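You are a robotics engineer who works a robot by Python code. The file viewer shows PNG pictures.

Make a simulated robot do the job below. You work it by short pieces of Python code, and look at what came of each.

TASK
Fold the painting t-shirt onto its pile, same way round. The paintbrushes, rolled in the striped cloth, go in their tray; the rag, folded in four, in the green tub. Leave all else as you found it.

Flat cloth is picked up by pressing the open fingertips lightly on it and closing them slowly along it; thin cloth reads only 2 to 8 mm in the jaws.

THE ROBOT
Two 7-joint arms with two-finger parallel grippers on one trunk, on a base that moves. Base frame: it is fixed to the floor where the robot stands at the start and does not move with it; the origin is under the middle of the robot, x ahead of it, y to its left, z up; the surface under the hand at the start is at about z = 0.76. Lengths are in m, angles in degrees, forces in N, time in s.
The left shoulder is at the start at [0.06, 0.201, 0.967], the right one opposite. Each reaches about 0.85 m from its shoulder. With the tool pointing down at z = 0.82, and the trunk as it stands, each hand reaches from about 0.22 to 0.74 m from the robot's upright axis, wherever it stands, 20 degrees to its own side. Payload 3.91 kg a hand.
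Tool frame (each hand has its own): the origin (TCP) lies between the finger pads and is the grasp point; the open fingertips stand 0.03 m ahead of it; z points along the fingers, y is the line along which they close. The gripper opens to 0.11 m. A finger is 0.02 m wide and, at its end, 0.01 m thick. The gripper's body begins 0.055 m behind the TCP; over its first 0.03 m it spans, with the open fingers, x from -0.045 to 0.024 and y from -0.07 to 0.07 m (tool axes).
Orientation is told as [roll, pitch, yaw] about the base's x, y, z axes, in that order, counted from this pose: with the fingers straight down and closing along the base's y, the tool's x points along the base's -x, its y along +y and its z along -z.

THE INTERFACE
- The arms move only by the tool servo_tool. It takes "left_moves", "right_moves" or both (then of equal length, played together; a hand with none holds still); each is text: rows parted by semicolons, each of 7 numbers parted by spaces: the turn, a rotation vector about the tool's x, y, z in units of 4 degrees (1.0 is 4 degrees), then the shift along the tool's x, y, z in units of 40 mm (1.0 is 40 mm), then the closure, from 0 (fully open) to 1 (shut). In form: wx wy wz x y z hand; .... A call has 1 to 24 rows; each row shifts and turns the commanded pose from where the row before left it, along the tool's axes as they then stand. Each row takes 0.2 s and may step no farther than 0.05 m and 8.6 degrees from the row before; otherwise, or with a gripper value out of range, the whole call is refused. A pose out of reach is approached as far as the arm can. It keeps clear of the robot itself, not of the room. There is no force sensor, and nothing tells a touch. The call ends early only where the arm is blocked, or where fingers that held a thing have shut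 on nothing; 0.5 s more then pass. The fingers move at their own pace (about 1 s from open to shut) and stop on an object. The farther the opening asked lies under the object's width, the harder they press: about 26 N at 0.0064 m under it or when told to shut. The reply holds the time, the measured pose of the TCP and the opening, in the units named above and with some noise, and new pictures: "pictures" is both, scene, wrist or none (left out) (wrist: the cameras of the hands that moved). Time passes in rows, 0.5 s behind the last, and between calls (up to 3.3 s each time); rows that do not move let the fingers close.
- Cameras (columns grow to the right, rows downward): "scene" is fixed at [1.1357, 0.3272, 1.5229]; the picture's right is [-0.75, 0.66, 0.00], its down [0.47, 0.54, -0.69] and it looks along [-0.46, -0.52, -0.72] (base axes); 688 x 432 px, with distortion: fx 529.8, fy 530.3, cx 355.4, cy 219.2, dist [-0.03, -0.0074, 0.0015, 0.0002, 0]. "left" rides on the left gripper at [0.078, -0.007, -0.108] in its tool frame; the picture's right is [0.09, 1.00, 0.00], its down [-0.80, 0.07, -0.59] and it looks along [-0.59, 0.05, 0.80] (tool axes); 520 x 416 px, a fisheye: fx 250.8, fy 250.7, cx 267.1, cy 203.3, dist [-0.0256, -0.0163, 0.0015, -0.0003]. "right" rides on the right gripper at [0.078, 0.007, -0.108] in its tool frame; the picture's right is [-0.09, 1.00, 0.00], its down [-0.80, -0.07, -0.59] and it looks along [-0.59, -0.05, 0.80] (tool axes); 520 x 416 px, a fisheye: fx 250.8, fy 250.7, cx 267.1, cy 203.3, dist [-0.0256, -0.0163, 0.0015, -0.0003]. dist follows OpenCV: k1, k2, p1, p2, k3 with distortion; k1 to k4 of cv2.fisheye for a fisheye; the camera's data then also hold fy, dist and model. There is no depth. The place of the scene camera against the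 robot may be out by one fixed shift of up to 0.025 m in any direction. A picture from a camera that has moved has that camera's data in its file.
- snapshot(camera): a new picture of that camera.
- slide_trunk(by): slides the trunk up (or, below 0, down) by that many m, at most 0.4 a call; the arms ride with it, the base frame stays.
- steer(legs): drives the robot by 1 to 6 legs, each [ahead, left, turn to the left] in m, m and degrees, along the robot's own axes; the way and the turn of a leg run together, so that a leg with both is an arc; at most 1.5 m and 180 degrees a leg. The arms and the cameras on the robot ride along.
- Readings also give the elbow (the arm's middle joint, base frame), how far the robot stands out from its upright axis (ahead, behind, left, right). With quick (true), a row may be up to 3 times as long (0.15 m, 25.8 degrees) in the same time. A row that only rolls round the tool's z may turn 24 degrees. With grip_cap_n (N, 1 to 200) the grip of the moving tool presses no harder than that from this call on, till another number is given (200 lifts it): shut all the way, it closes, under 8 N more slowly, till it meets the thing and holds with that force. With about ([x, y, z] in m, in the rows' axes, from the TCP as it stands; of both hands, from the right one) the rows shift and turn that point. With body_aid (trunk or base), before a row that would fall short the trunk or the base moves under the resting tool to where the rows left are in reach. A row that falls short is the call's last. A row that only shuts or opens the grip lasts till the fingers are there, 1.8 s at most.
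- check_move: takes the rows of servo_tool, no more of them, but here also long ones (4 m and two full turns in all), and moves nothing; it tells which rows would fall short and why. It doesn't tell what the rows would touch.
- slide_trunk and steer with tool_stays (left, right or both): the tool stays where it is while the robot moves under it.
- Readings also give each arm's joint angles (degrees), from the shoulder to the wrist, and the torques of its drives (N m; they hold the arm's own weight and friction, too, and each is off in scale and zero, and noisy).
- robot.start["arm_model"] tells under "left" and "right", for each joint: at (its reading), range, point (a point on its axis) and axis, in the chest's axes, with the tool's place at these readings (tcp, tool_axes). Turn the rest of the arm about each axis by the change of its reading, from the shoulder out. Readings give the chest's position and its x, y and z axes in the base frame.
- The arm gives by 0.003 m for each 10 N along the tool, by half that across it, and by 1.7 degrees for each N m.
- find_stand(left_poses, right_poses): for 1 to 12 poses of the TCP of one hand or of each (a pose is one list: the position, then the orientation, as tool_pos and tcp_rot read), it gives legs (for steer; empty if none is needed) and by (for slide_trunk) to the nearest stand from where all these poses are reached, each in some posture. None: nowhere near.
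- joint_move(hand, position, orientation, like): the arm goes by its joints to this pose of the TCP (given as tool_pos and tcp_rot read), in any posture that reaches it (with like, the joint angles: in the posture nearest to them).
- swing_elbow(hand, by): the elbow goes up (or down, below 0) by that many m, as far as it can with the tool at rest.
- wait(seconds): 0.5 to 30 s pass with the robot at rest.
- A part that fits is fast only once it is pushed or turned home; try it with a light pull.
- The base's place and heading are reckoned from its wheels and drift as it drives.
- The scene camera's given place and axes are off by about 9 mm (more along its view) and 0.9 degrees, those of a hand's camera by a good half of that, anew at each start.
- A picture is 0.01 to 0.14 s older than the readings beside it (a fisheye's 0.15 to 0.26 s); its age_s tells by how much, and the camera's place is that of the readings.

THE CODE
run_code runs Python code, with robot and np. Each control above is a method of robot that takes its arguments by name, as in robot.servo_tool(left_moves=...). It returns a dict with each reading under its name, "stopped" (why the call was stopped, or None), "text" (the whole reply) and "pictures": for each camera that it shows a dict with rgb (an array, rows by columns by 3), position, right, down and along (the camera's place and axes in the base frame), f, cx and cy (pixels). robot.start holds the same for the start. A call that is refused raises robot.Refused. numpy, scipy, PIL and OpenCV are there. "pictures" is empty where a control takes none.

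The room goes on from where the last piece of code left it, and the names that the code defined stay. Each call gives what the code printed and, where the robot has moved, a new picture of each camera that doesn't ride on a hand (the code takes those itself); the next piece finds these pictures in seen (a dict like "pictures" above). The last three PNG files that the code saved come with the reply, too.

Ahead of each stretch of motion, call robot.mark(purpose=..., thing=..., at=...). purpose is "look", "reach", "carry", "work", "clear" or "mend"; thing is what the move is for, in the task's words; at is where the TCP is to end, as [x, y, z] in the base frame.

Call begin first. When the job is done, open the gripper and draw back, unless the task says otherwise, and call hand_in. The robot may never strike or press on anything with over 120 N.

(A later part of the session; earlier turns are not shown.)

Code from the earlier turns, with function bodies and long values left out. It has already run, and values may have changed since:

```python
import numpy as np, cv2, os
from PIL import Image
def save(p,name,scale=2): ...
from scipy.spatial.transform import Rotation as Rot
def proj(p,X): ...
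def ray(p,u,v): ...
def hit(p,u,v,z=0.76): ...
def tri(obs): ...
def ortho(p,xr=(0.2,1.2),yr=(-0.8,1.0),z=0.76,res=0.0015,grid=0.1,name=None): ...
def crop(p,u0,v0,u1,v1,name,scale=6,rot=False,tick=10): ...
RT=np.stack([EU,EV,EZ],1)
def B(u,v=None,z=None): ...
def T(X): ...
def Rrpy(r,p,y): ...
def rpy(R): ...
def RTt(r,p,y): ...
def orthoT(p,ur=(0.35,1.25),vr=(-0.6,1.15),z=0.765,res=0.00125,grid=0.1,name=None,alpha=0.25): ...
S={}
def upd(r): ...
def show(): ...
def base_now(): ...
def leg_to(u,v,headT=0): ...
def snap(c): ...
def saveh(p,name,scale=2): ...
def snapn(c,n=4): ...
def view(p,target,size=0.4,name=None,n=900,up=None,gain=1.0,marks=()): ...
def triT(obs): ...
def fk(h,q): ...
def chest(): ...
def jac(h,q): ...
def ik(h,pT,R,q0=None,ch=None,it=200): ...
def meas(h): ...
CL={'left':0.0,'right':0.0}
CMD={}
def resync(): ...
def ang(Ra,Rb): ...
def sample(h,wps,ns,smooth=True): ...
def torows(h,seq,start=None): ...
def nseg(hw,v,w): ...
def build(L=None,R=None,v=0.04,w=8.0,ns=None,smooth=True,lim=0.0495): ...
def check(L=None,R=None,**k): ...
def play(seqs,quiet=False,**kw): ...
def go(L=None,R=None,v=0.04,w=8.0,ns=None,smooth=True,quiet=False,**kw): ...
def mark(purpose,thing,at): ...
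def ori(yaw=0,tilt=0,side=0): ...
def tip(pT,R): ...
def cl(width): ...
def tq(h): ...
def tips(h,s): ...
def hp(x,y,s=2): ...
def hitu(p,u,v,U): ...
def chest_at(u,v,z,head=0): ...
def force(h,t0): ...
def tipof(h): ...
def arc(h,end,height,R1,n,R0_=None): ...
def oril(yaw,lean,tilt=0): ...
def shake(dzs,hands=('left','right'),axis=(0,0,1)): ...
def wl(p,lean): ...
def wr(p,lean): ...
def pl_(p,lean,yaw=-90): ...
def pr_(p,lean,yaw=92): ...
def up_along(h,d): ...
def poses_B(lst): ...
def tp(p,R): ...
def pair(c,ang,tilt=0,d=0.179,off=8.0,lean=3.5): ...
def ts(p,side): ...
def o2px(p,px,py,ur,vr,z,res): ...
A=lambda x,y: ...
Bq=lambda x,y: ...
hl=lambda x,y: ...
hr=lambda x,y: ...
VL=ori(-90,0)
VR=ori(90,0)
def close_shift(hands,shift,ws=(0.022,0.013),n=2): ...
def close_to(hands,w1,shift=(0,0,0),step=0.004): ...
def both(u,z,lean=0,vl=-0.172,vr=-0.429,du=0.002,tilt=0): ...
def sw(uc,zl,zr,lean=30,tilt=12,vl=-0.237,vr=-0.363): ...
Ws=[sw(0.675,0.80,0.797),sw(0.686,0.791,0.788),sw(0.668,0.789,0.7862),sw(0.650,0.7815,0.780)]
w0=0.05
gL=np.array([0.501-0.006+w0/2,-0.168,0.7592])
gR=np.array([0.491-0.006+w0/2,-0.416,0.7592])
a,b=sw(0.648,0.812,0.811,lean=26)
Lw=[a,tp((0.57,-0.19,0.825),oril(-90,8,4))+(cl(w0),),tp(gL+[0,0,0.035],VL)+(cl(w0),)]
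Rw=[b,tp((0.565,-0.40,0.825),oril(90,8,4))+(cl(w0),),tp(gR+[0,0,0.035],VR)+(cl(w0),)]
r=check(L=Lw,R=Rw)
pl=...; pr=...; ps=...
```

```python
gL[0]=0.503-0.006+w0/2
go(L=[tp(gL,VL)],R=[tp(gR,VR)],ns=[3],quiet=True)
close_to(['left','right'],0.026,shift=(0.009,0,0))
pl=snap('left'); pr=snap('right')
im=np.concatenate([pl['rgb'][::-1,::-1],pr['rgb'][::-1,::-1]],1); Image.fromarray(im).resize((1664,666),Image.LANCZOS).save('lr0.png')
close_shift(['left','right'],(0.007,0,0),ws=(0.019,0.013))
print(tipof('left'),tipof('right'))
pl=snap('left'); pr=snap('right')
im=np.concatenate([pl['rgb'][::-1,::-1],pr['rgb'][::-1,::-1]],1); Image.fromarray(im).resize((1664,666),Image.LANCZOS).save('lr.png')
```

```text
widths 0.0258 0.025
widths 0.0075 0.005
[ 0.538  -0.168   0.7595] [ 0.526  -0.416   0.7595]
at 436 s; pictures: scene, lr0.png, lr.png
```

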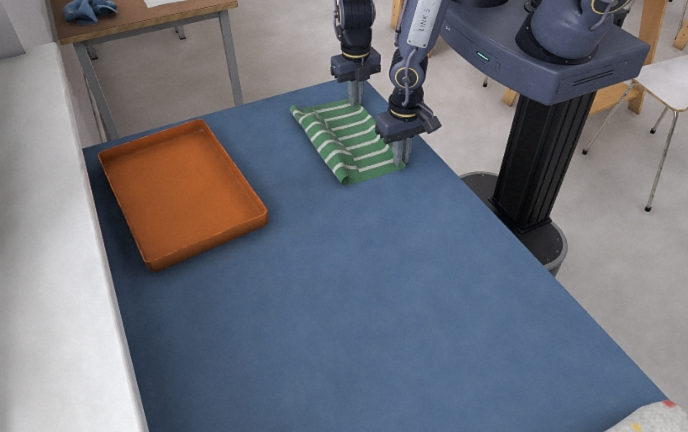

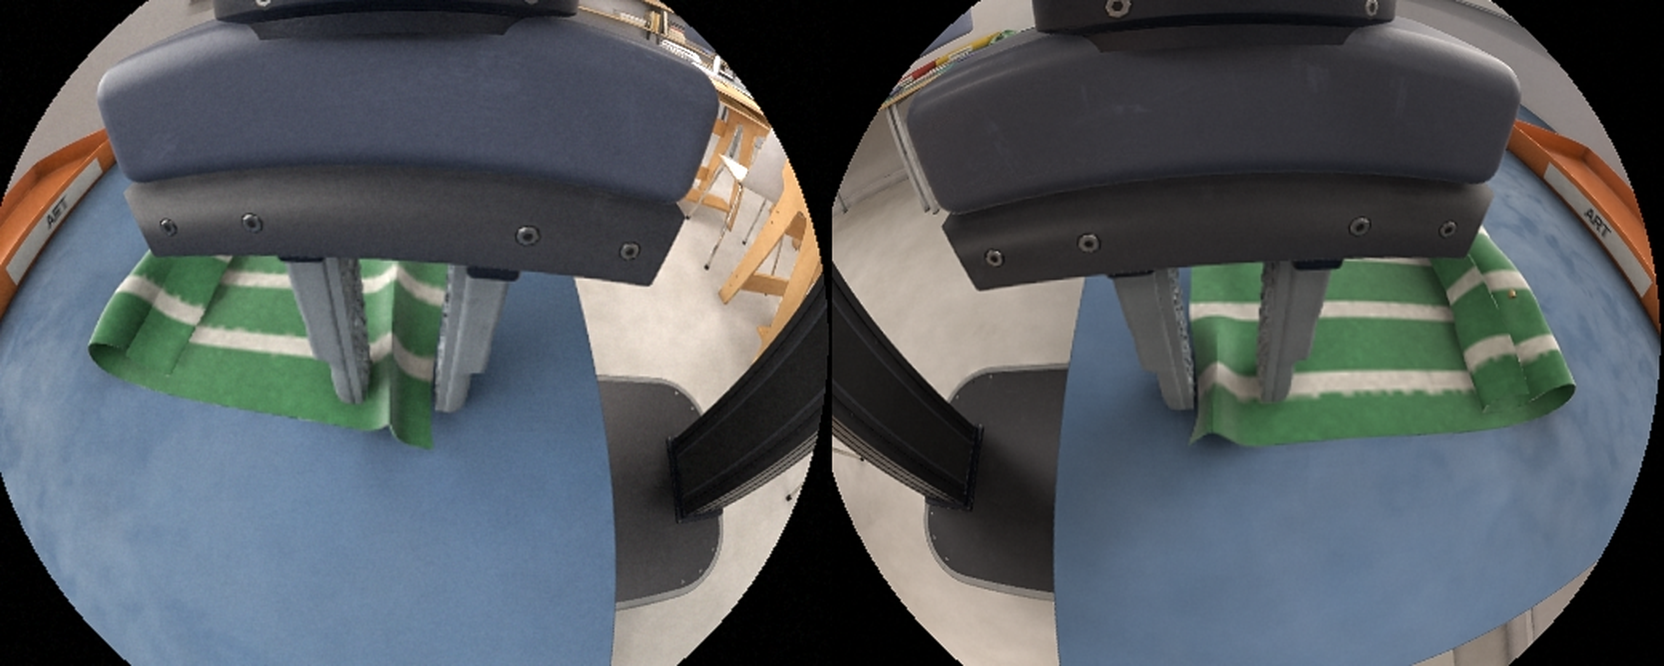

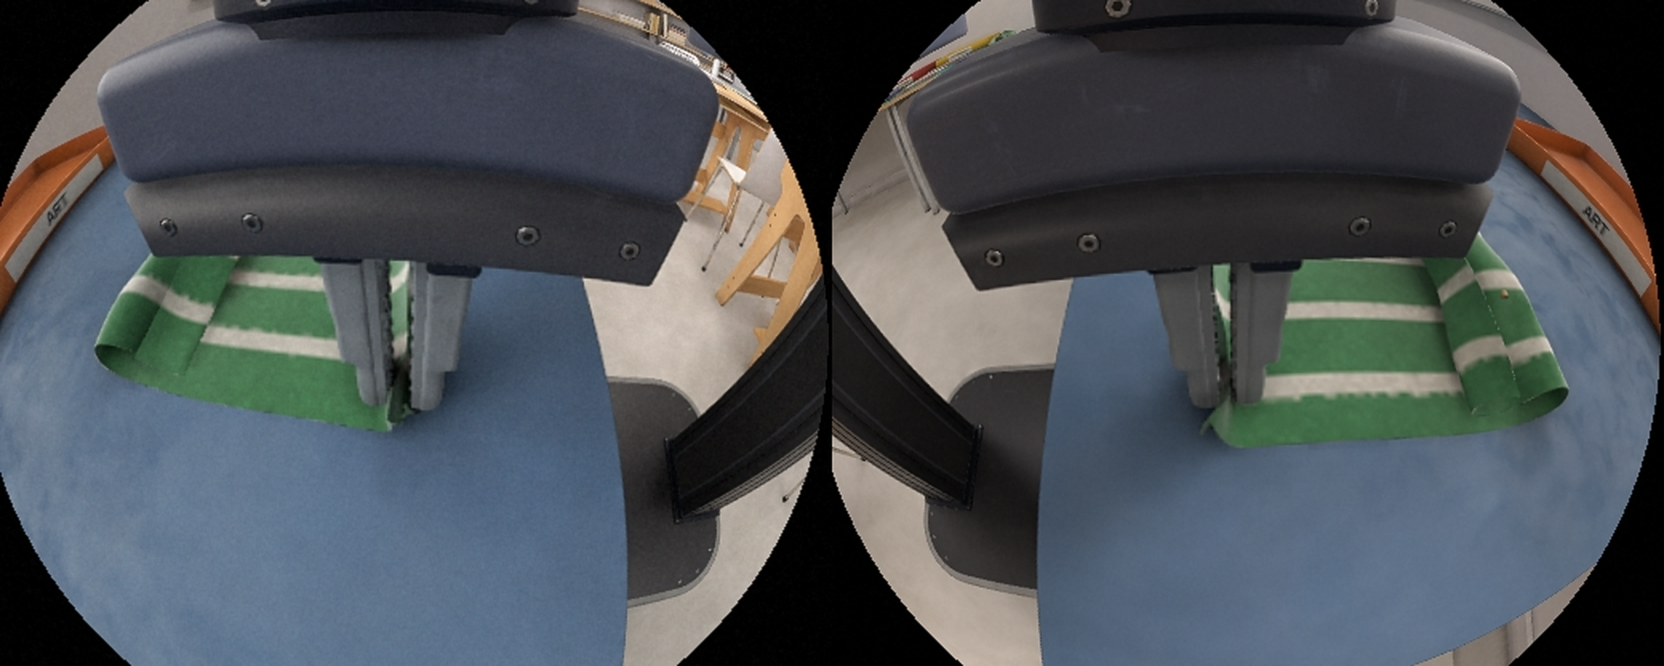

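```python
def b2(u,z,lean=0,du=0.004,vl=-0.167,vr=-0.417): return both(u,z,lean,vl,vr,du)
Wf=[b2(0.541,0.785,0,0.005),b2(0.572,0.83,-2),b2(0.63,0.854,-6),b2(0.688,0.832,-12,0.003),b2(0.71,0.80,-16,0.003)]
r=check(L=[w[0] for w in Wf],R=[w[1] for w in Wf])
if 'every row' in r['text']:
    mark('work','paintbrushes in the striped cloth',Wf[-1][1][0])
    go(L=[w[0] for w in Wf],R=[w[1] for w in Wf],ns=[3,3,3,4,3])
    ps=snapn('scene',3); pl=snapn('left',2); pr=snapn('right',2)
    q1=view(pl,(0.67,-0.18,0.78),0.18,'a.png',up=(0,-1,1),gain=1.4)
    q2=view(pr,(0.67,-0.41,0.78),0.18,'b.png',up=(0,1,1),gain=1.4)
    q3=view(ps,(0.67,-0.3,0.775),0.27,'c.png',up=(0,0,1),gain=1.5)
```

```text
rows [1, 2, 2, 2, 2] | every row is in reach
rows 16 err mm/deg {'left': (array([ 0.8, -0.4, -0.8]), np.float64(0.2)), 'right': (array([ 1.1, -0.9, -0.5]), np.float64(0.1))}
left T [ 0.722  -0.1674  0.828 ] rpyT [-15.9  -0.1 -90.1] w 0.0021 q [-5.3, 80.6, -3.5, 47.9, -15.4, 70.0, -75.4] elbT [ 0.53 -0.09  1.21]
right T [ 0.7164 -0.4179  0.8283] rpyT [15.9  0.  90. ] w 0.0021 q [5.3, 80.0, 18.4, 50.8, -39.1, 73.2, -67.1] elbT [ 0.53 -0.53  1.19]
base T [ 0.136 -0.286] head 0.1 chest z 1.1439 clock 440.4 stopped None
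at 440 s; pictures: scene, a.png, b.png, c.png
```

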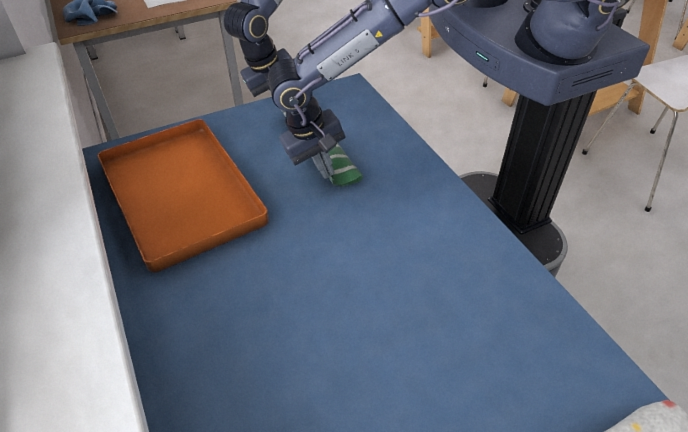

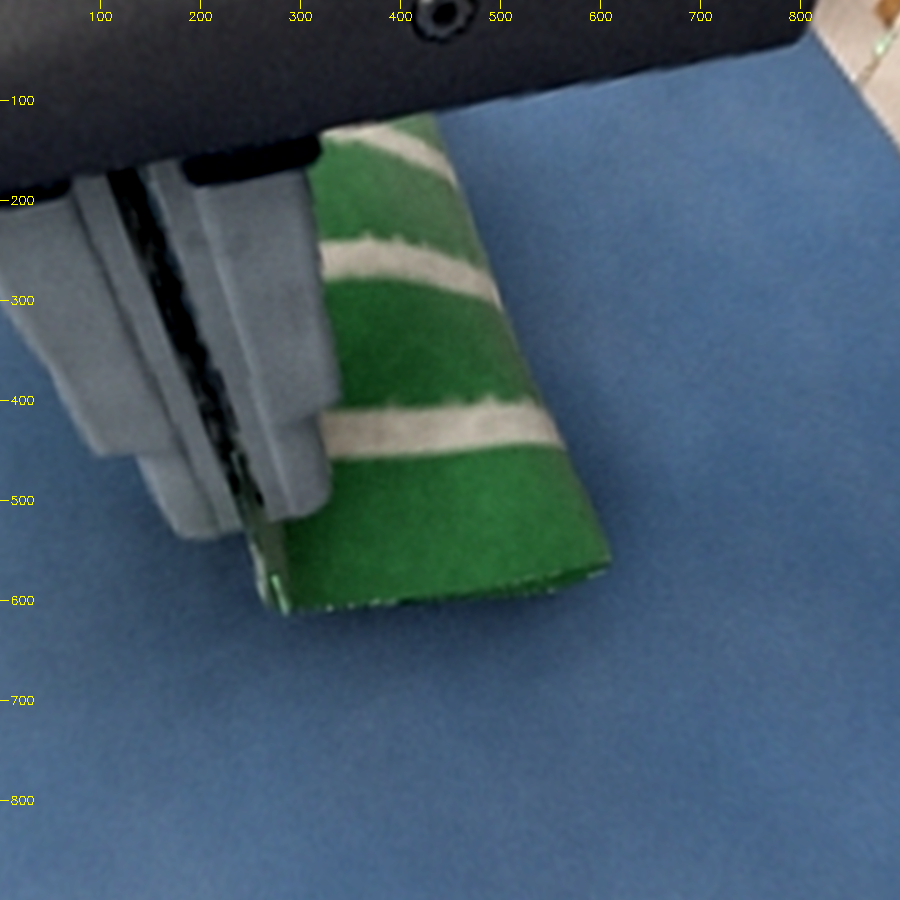

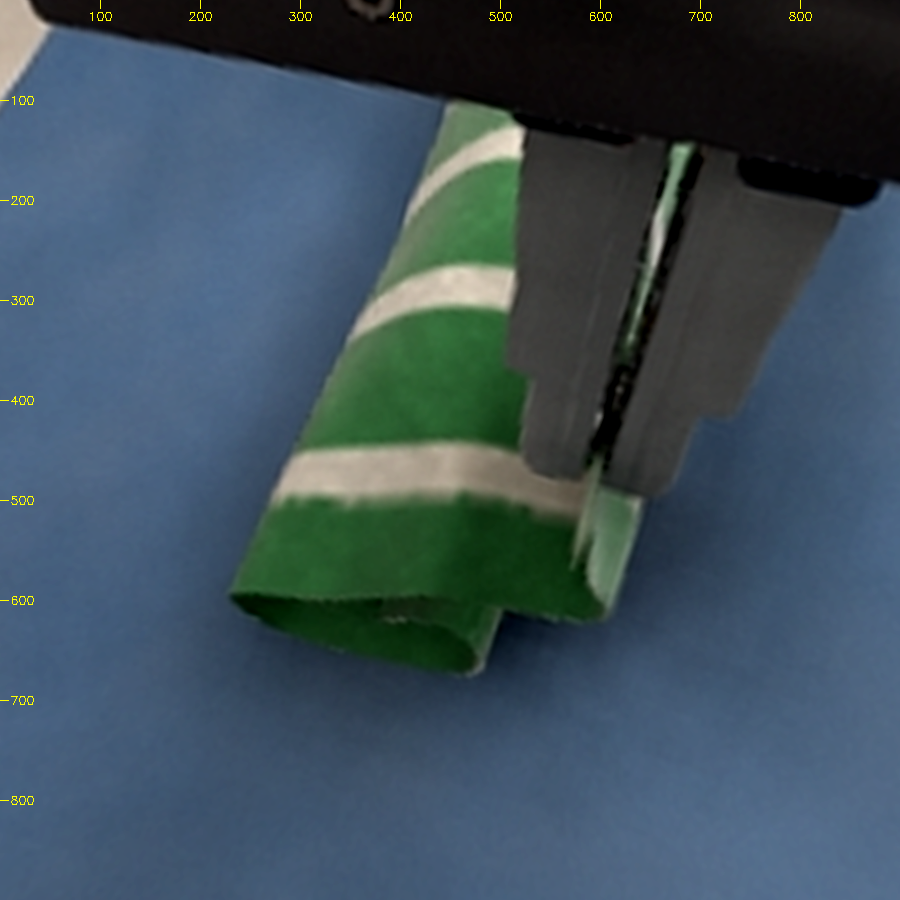

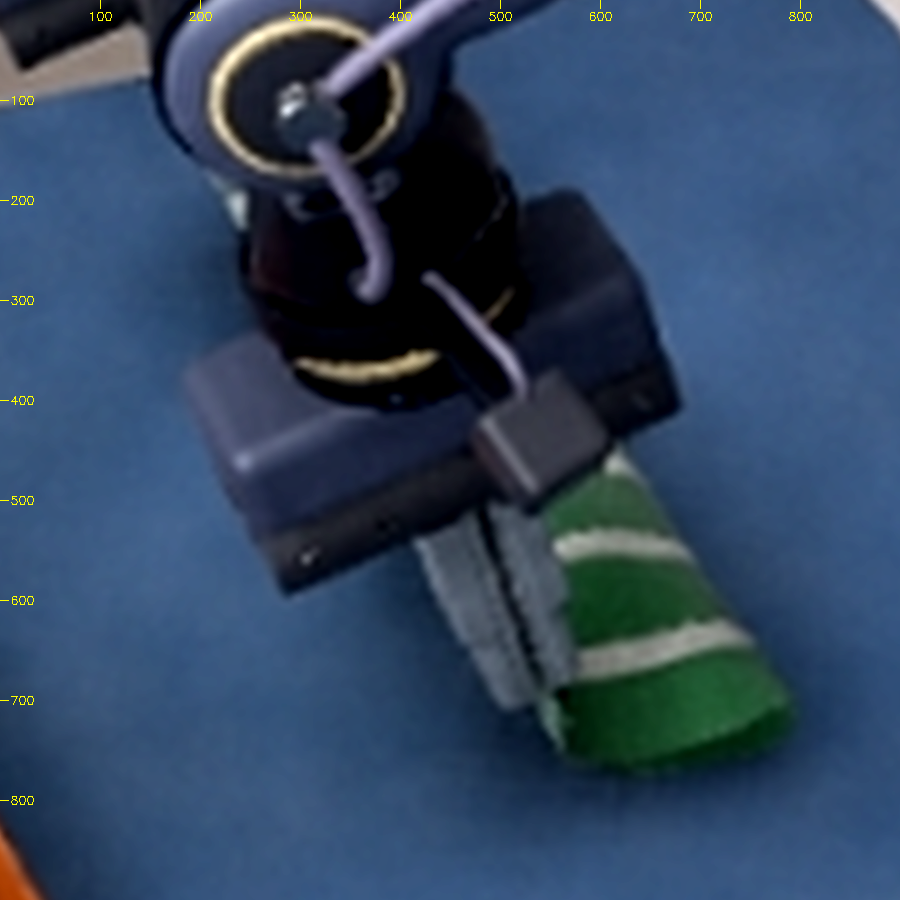

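```python
Wf=[b2(0.722,0.786,-9,0.0),b2(0.718,0.768,-2,0.0)]
go(L=[w[0] for w in Wf]+[(None,None,cl(0.022))],R=[w[1] for w in Wf]+[(None,None,cl(0.022))],ns=[2,3,1],quiet=True)
mark('clear','paintbrushes in the striped cloth',(0.75,-0.417,0.86))
Wg=[b2(0.74,0.766,0,0),b2(0.765,0.768,0,0),b2(0.77,0.80,0,0),b2(0.715,0.855,0,0,-0.20,-0.39)]
go(L=[w[0] for w in Wg],R=[w[1] for w in Wg],ns=[2,2,2,4])
ps=snapn('scene',3); pl=snapn('left',2); pr=snapn('right',2)
q1=view(pl,(0.68,-0.2,0.775),0.2,'a.png',up=(0,-1,1),gain=1.4)
q2=view(pr,(0.68,-0.39,0.775),0.2,'b.png',up=(0,1,1),gain=1.4)
q3=view(ps,(0.68,-0.3,0.775),0.29,'c.png',up=(0,0,1),gain=1.5)
```

```text
rows 10 err mm/deg {'left': (array([ 0.8,  0.6, -0.6]), np.float64(0.3)), 'right': (array([ 0. , -0.5,  0. ]), np.float64(0.2))}
left T [ 0.7158 -0.1994  0.8844] rpyT [  0.2   0.2 -90. ] w 0.0222 q [-13.6, 66.0, -6.1, 70.9, -19.4, 48.4, -65.4] elbT [ 0.5 -0.1  1.3]
right T [ 0.715  -0.3905  0.885 ] rpyT [-0.2  0.1 90. ] w 0.0221 q [1.6, 65.7, 16.9, 72.4, -45.2, 54.7, -53.5] elbT [ 0.51 -0.54  1.27]
base T [ 0.136 -0.286] head 0.1 chest z 1.1432 clock 445.6 stopped None
at 446 s; pictures: scene, a.png, b.png, c.png
```

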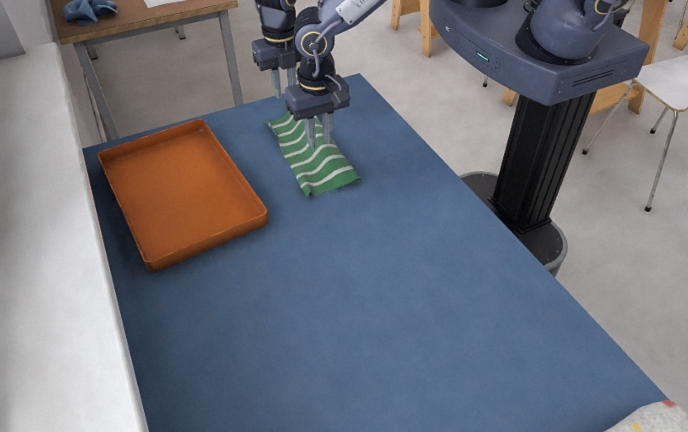

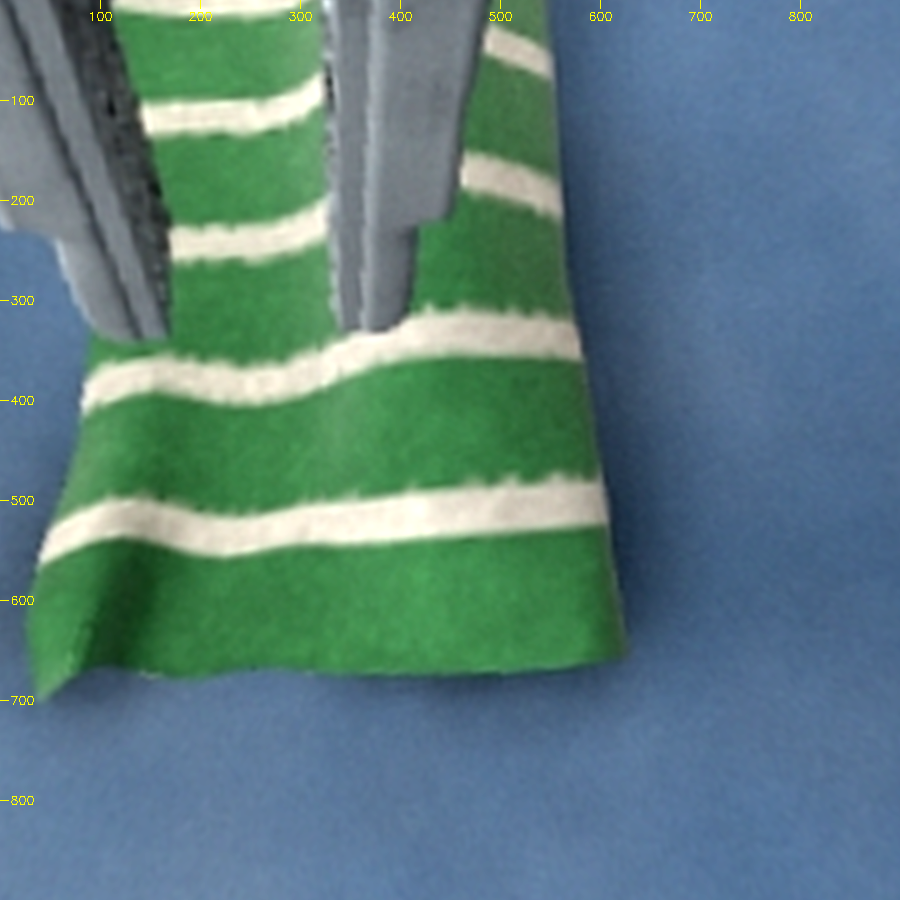

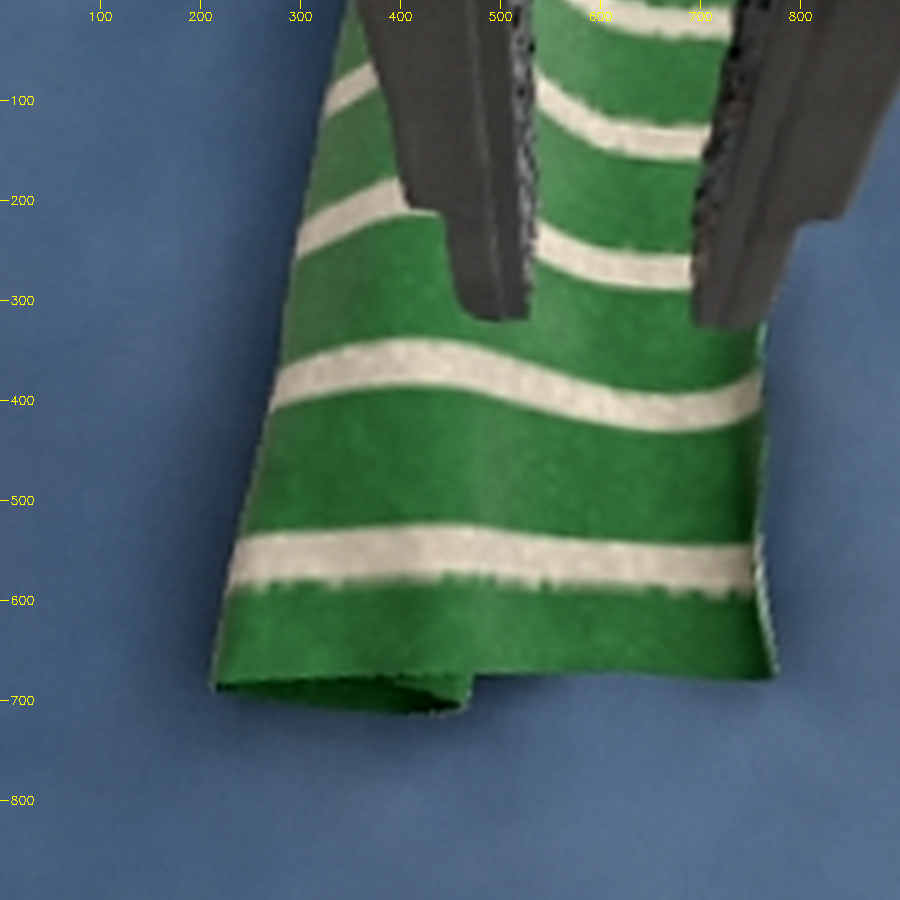

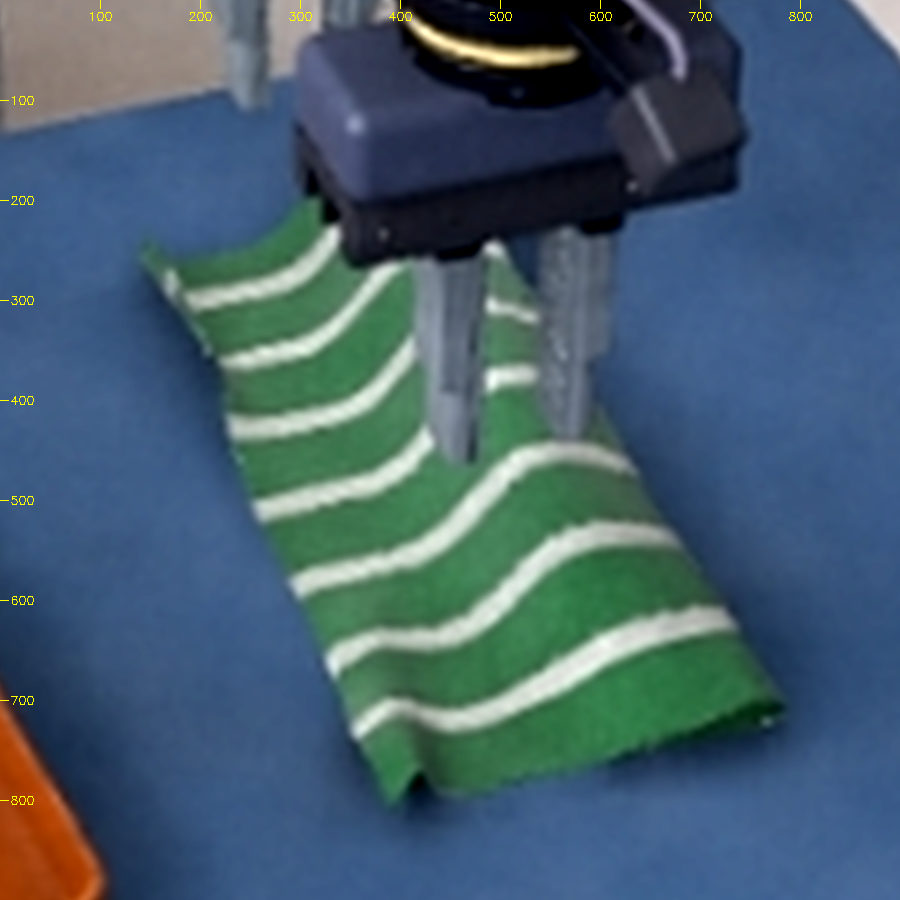

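```python
mark('reach','roll of paintbrushes',(0.663,-0.335,0.795))
upd(robot.steer(legs=[[0,0.155,0],[0.11,0,0]],tool_stays='both')); resync(); show()
ps=snapn('scene',3); pl=snapn('left',2); pr=snapn('right',2)
orthoT(pl,(0.58,0.95),(-0.42,-0.08),z=0.770,res=0.0004,grid=0.05,name='a.png',alpha=0.15)
orthoT(pr,(0.58,0.95),(-0.52,-0.18),z=0.770,res=0.0004,grid=0.05,name='b.png',alpha=0.15);
```

```text
left T [ 0.7142 -0.2001  0.8842] rpyT [  0.1   0.2 -90.1] w 0.0222 q [-34.7, 68.2, -6.6, 82.2, -16.8, 41.6, -44.4] elbT [ 0.57 -0.05  1.32]
right T [ 0.714  -0.391   0.8847] rpyT [-0.1  0.  89.9] w 0.0221 q [20.2, 47.1, 13.3, 101.4, -50.4, 39.6, -59.8] elbT [ 0.54 -0.49  1.33]
base T [ 0.246 -0.129] head -0.1 chest z 1.1441 clock 451.8 stopped None
at 452 s; pictures: scene, a.png, b.png
```

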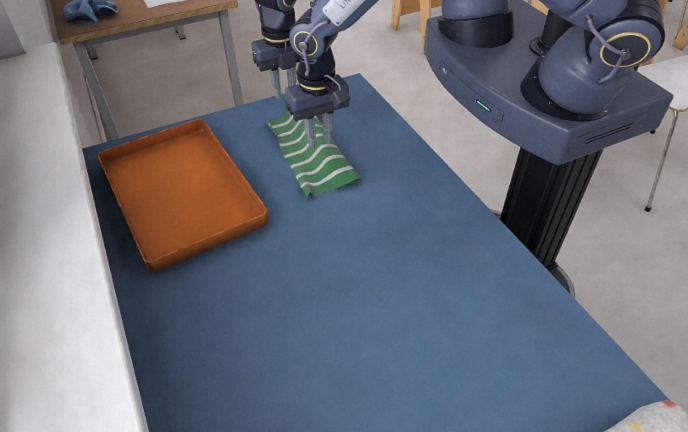

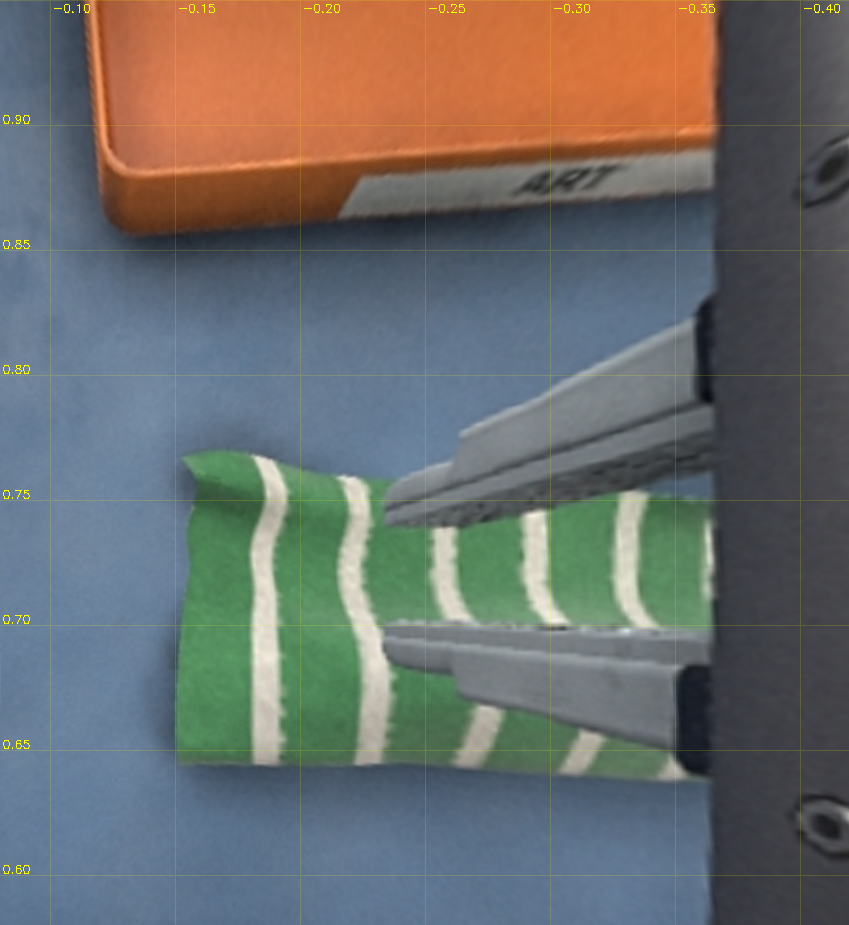

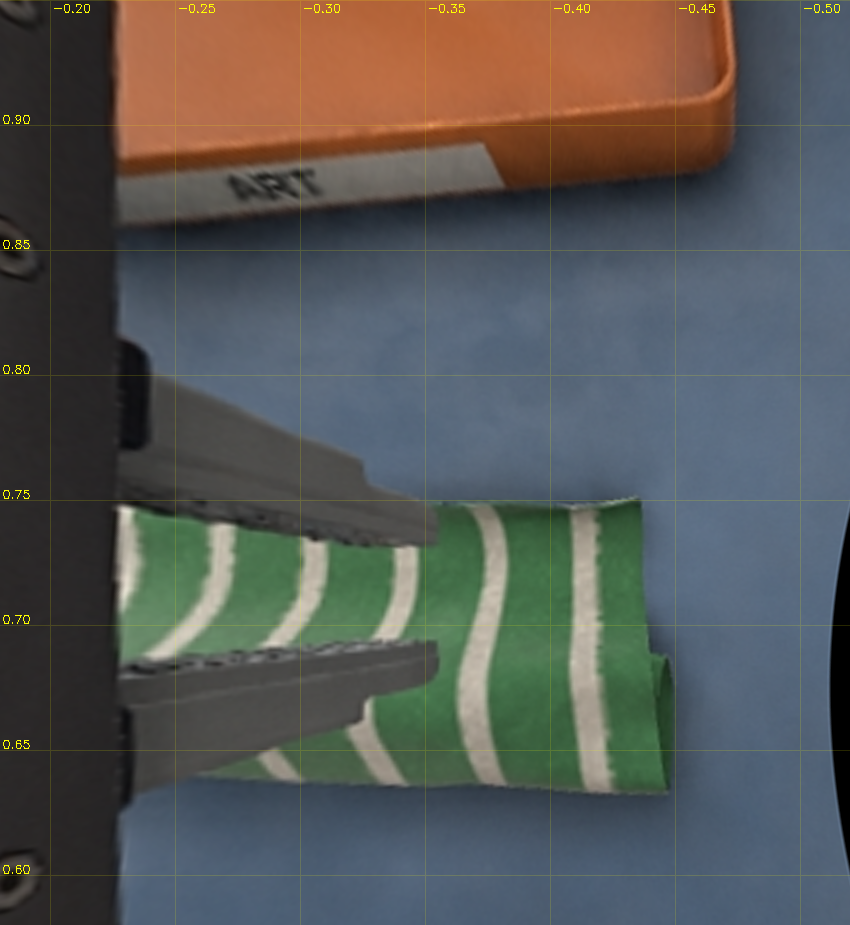

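```python
def cp(u,z,lean=0,tilt=18,yaw=0,vc=-0.287,half=0.052):
    Z=RT@Rot.from_euler('z',yaw,degrees=True).as_matrix()@RT.T; e=np.array([-np.sin(np.radians(yaw)),np.cos(np.radians(yaw)),0])*half
    c=np.array([u,vc,z]); return tp(c+e,Z@oril(-90,lean,tilt)),tp(c-e,Z@oril(90,lean,tilt))
Wc=[cp(0.672,0.815,0,18,-1.5),cp(0.668,0.767,0,18,-1.5)]
Wn=[cp(0.68,0.84,4,18,0),cp(0.80,0.875,20,18,2),cp(0.93,0.86,32,18,4,-0.281),cp(0.955,0.80,32,18,4,-0.281),cp(0.985,0.778,30,18,4,-0.279)]
r=check(L=[w[0] for w in Wc+Wn],R=[w[1] for w in Wc+Wn])
if 'every row' in r['text']:
    go(L=[w[0]+(cl(0.076),) for w in Wc],R=[w[1]+(cl(0.076),) for w in Wc],ns=[5,4],quiet=True)
    pl=snap('left'); pr=snap('right')
    im=np.concatenate([pl['rgb'][::-1,::-1],pr['rgb'][::-1,::-1]],1); Image.fromarray(im).resize((1664,666),Image.LANCZOS).save('lr0.png')
    show()
```

```text
rows [3, 2, 2, 3, 4, 2, 1] | every row is in reach
left T [ 0.6695 -0.2251  0.796 ] rpyT [ -0.1 -18.1 -91.4] w 0.0758 q [-22.7, 76.1, 2.5, 91.0, -16.5, 14.6, -51.7] elbT [ 0.61 -0.02  1.26]
right T [ 0.6668 -0.3485  0.7958] rpyT [  0.1 -17.8  88.5] w 0.0765 q [33.0, 59.1, 16.9, 105.1, -47.6, 22.5, -68.0] elbT [ 0.55 -0.54  1.25]
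base T [ 0.246 -0.129] head -0.1 chest z 1.1441 clock 454.5 stopped None
at 455 s; pictures: scene, lr0.png
```

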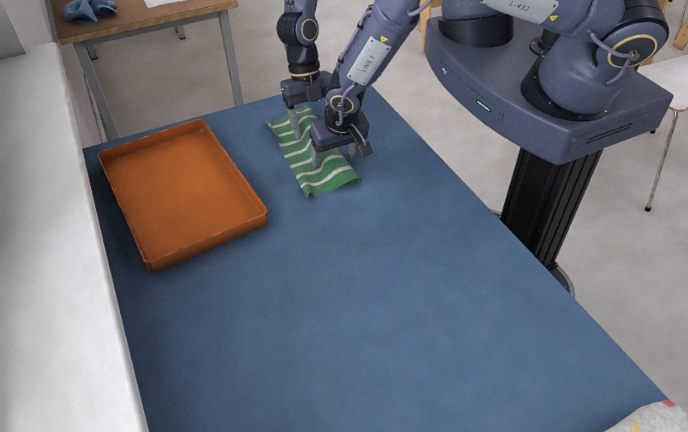

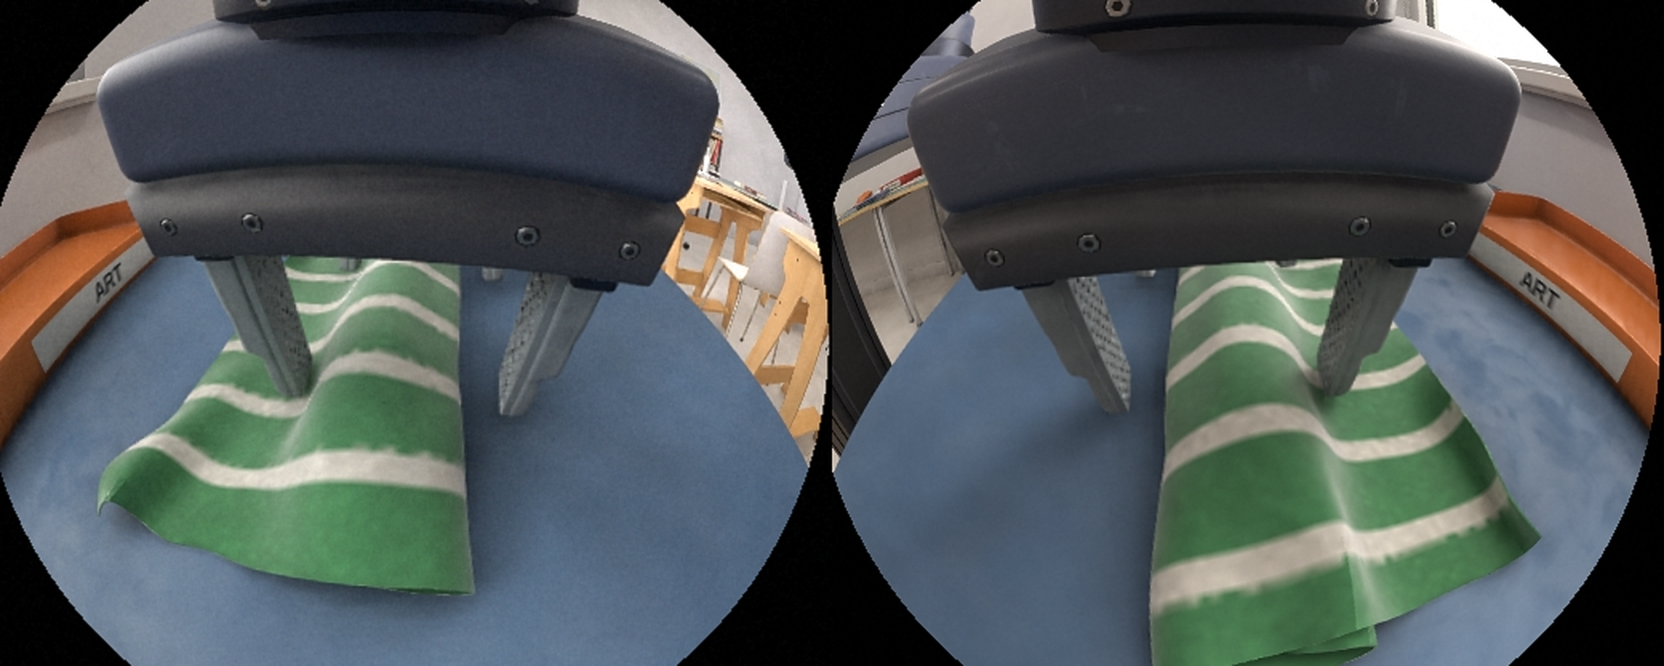

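```python
a,b=cp(0.672,0.766,0,18,-1.5)
try:
    go(L=[a+(cl(0.055),),(None,None,cl(0.030)),(None,None,cl(0.030))],R=[b+(cl(0.055),),(None,None,cl(0.030)),(None,None,cl(0.030))],ns=[3,6,1],smooth=False,grip_cap_n=10)
except RuntimeError: pass
ps=snapn('scene',2); pl=snap('left'); pr=snap('right')
saveh(pl,'l.png'); saveh(pr,'r.png'); q3=view(ps,(0.68,-0.3,0.775),0.29,'c.png',up=(0,0,1),gain=1.5)
```

```text
!!! STOPPED/OFF stopped in row 10 (right hand): the held thing left the tool; the commanded pose is now the measured one {'left': (array([-0.7,  0.4, -0.1]), np.float64(0.2)), 'right': (array([ 0.4, -0.6,  2.8]), np.float64(0.3))}
clock: 468.8
left_tool_pos: [0.5971, -0.3835, 0.7944]
left_tcp_rot: [-0.1, -17.8, -105.6]
left_width: 0.0302
left_joint angles: [-22.6, 76.5, 2.5, 90.0, -16.7, 15.3, -51.8]
left_joint torques: [-5.25, -15.6, 1.79, -2.68, -0.01, -0.26, -0.04]
left_elbow: [0.588, -0.169, 1.262]
right_tool_pos: [0.5647, -0.5027, 0.7973]
right_tcp_rot: [0.1, -18.3, 74.3]
right_width: 0.0278
right_joint angles: [33.7, 59.3, 18.0, 104.3, -47.0, 23.5, -69.0]
right_joint torques: [-4.59, -9.94, 4.63, -0.67, -0.05, -0.13, 0.06]
right_elbow: [0.398, -0.659, 1.251]
left joints allow a turn about the tool's z of: [160.0, -290.0]
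right joints allow a turn about the tool's z of: [330.0, -120.0]
trunk travel left (down, up
left T [ 0.6729 -0.2253  0.7944] rpyT [ -0.1 -17.8 -91.4] w 0.0302 q [-22.6, 76.5, 2.5, 90.0, -16.7, 15.3, -51.8] elbT [ 0.61 -0.02  1.26]
right T [ 0.6708 -0.3488  0.7973] rpyT [  0.1 -18.3  88.5] w 0.0278 q [33.7, 59.3, 18.0, 104.3, -47.0, 23.5, -69.0] elbT [ 0.55 -0.54  1.25]
base T [ 0.246 -0.129] head -0.1 chest z 1.144 clock 468.8 stopped stopped in row 10 (right hand): the held thing left the tool; the commanded pose is now the measured one
at 471 s; pictures: scene, l.png, r.png, c.png
```

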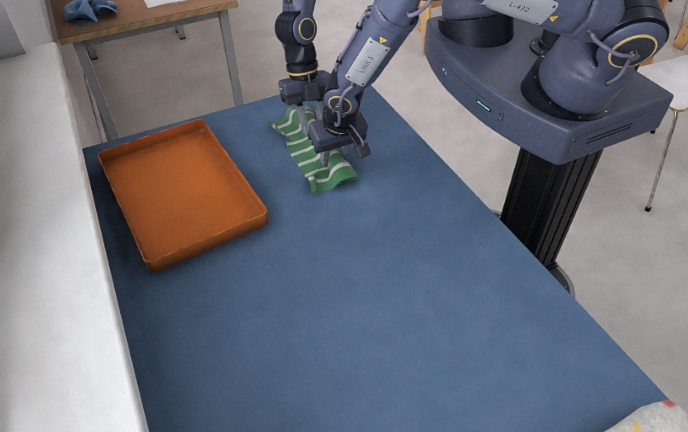

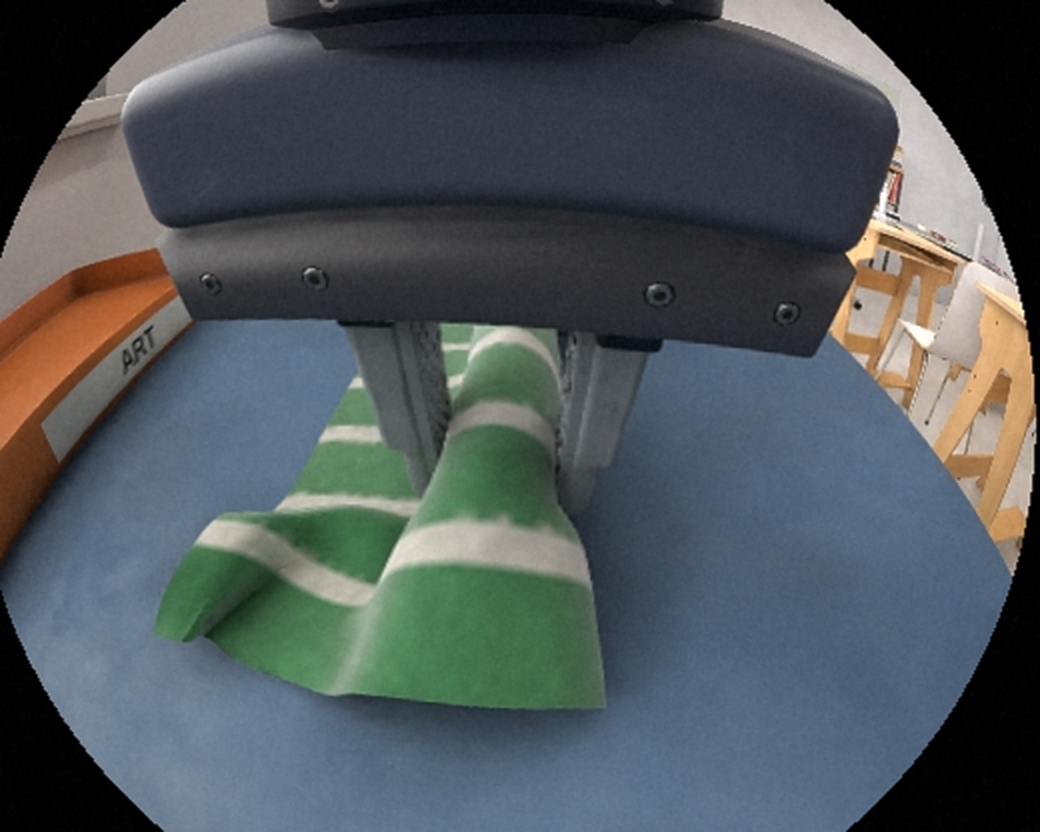

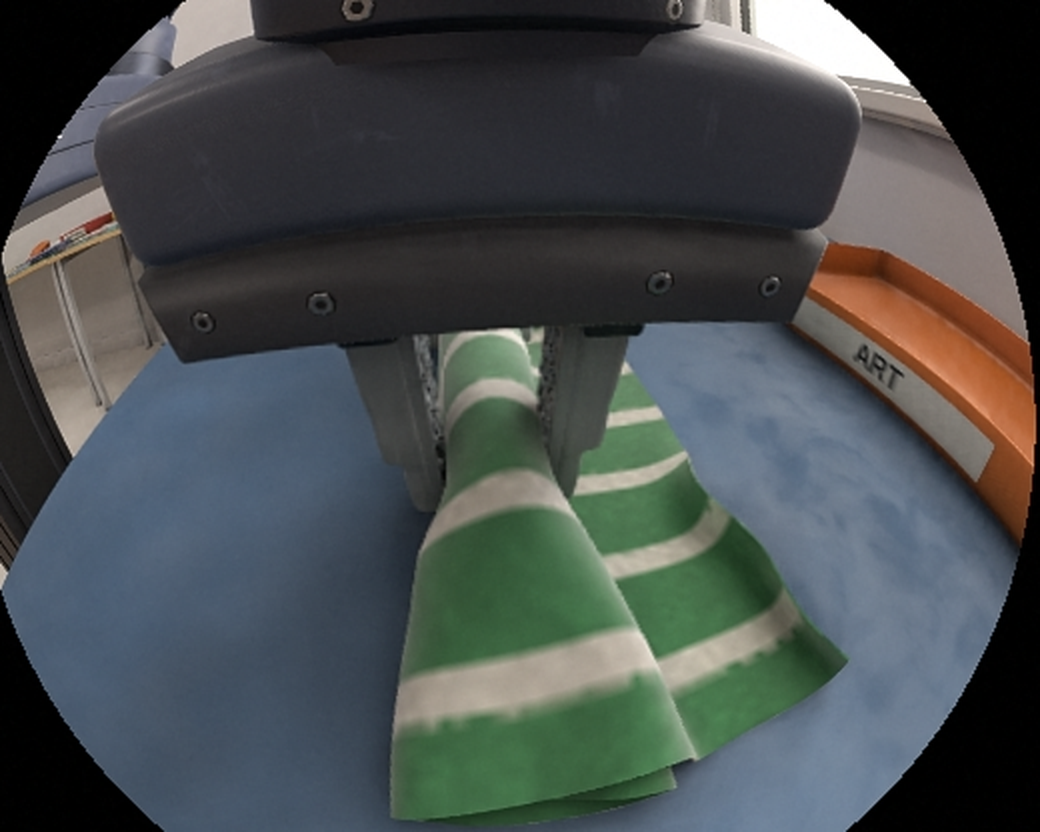

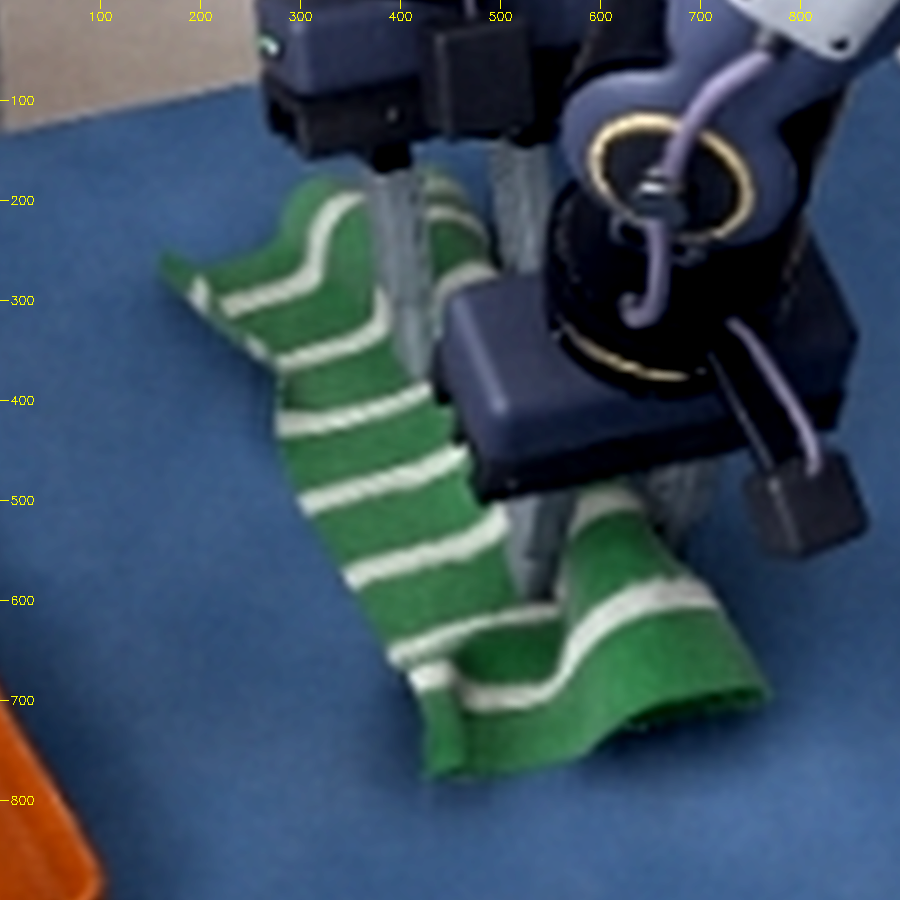

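```python
print(CL)
t0={h:np.array(S[h+'_joint torques']) for h in ('left','right')}
try:
    go(L=[(None,None,cl(0.021)),(None,None,cl(0.021))],R=[(None,None,cl(0.021)),(None,None,cl(0.021))],ns=[1,1],smooth=False,grip_cap_n=8)
except RuntimeError: pass
pl=snap('left'); pr=snap('right')
im=np.concatenate([pl['rgb'][::-1,::-1],pr['rgb'][::-1,::-1]],1); Image.fromarray(im).resize((1664,666),Image.LANCZOS).save('lr.png')
```

```text
{'left': 0.7272727272727273, 'right': 0.7272727272727273}
rows 2 err mm/deg {'left': (array([-0.1, -0. ,  1.3]), np.float64(0.2)), 'right': (array([0.4, 0.1, 0.6]), np.float64(0.1))}
left T [ 0.6728 -0.2253  0.7957] rpyT [ -0.3 -17.8 -91.5] w 0.028 q [-22.5, 76.4, 2.7, 89.9, -16.7, 15.8, -52.0] elbT [ 0.61 -0.02  1.26]
right T [ 0.6711 -0.3487  0.7979] rpyT [  0.1 -18.3  88.4] w 0.0275 q [33.7, 59.2, 18.1, 104.2, -46.8, 23.6, -69.0] elbT [ 0.55 -0.54  1.25]
base T [ 0.246 -0.129] head -0.1 chest z 1.1441 clock 472.6 stopped None
at 474 s; pictures: scene, lr.png
```

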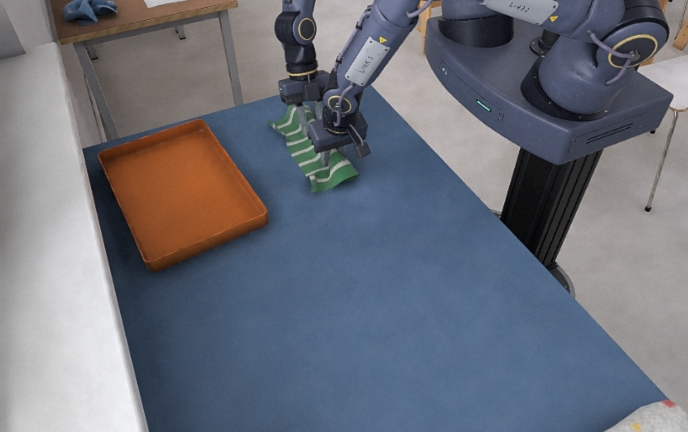

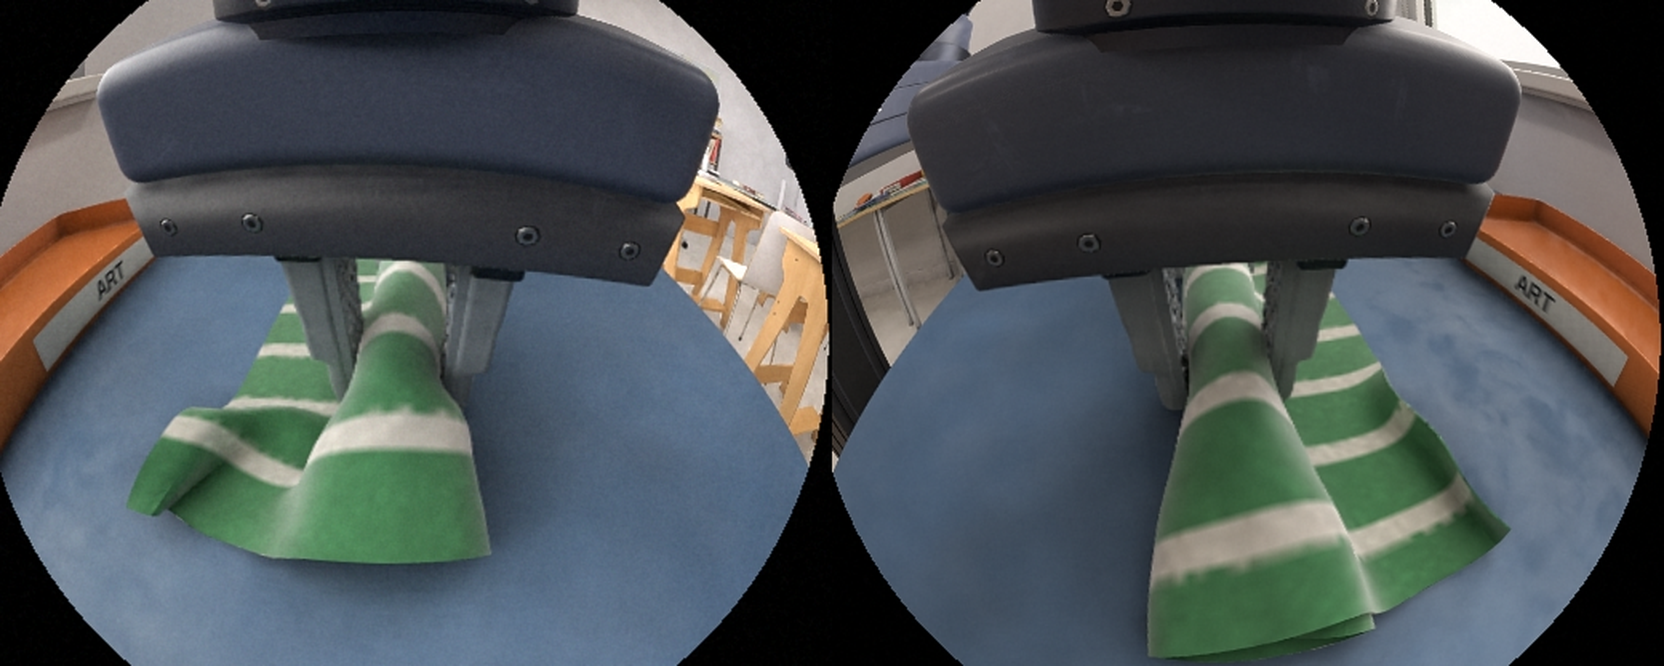

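```python
G0={h:(CMD[h][0].copy(),CMD[h][1].copy()) for h in ('left','right')}; C0=(tipof('left')+tipof('right'))/2; print(C0)
def rigid(c,lean=0,yaw=0):
    M=Rot.from_euler('z',yaw,degrees=True).as_matrix()@Rot.from_euler('y',-lean,degrees=True).as_matrix()
    return tuple((np.array(c)+M@(G0[h][0]-C0),RT@M@RT.T@G0[h][1]) for h in ('left','right'))
Wn=[rigid((0.675,-0.287,0.80),0,0),rigid((0.70,-0.286,0.86),6,1)]
mark('carry','roll of paintbrushes',(0.97,-0.33,0.805))
go(L=[w[0] for w in Wn],R=[w[1] for w in Wn],ns=[3,4])
ps=snapn('scene',3); pl=snap('left'); pr=snap('right')
saveh(pl,'l.png'); saveh(pr,'r.png'); q3=view(ps,(0.70,-0.3,0.85),0.32,'c.png',up=(0,0,1),gain=1.5)
```

```text
[ 0.67180542 -0.28693664  0.76732672]
rows 7 err mm/deg {'left': (array([ 0. ,  0.5, -0. ]), np.float64(0.2)), 'right': (array([ 0.3,  0.3, -0.2]), np.float64(0.2))}
left T [ 0.6972 -0.2239  0.887 ] rpyT [  6.1 -17.5 -92.4] w 0.0277 q [-27.7, 63.3, 0.8, 94.9, -16.7, 18.7, -48.5] elbT [ 0.58 -0.01  1.34]
right T [ 0.6972 -0.3476  0.8895] rpyT [ -6.1 -18.5  91.5] w 0.0274 q [35.1, 46.8, 26.6, 108.2, -42.1, 28.5, -71.5] elbT [ 0.51 -0.54  1.31]
base T [ 0.246 -0.129] head -0.1 chest z 1.144 clock 476.3 stopped None
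at 478 s; pictures: scene, l.png, r.png, c.png
```

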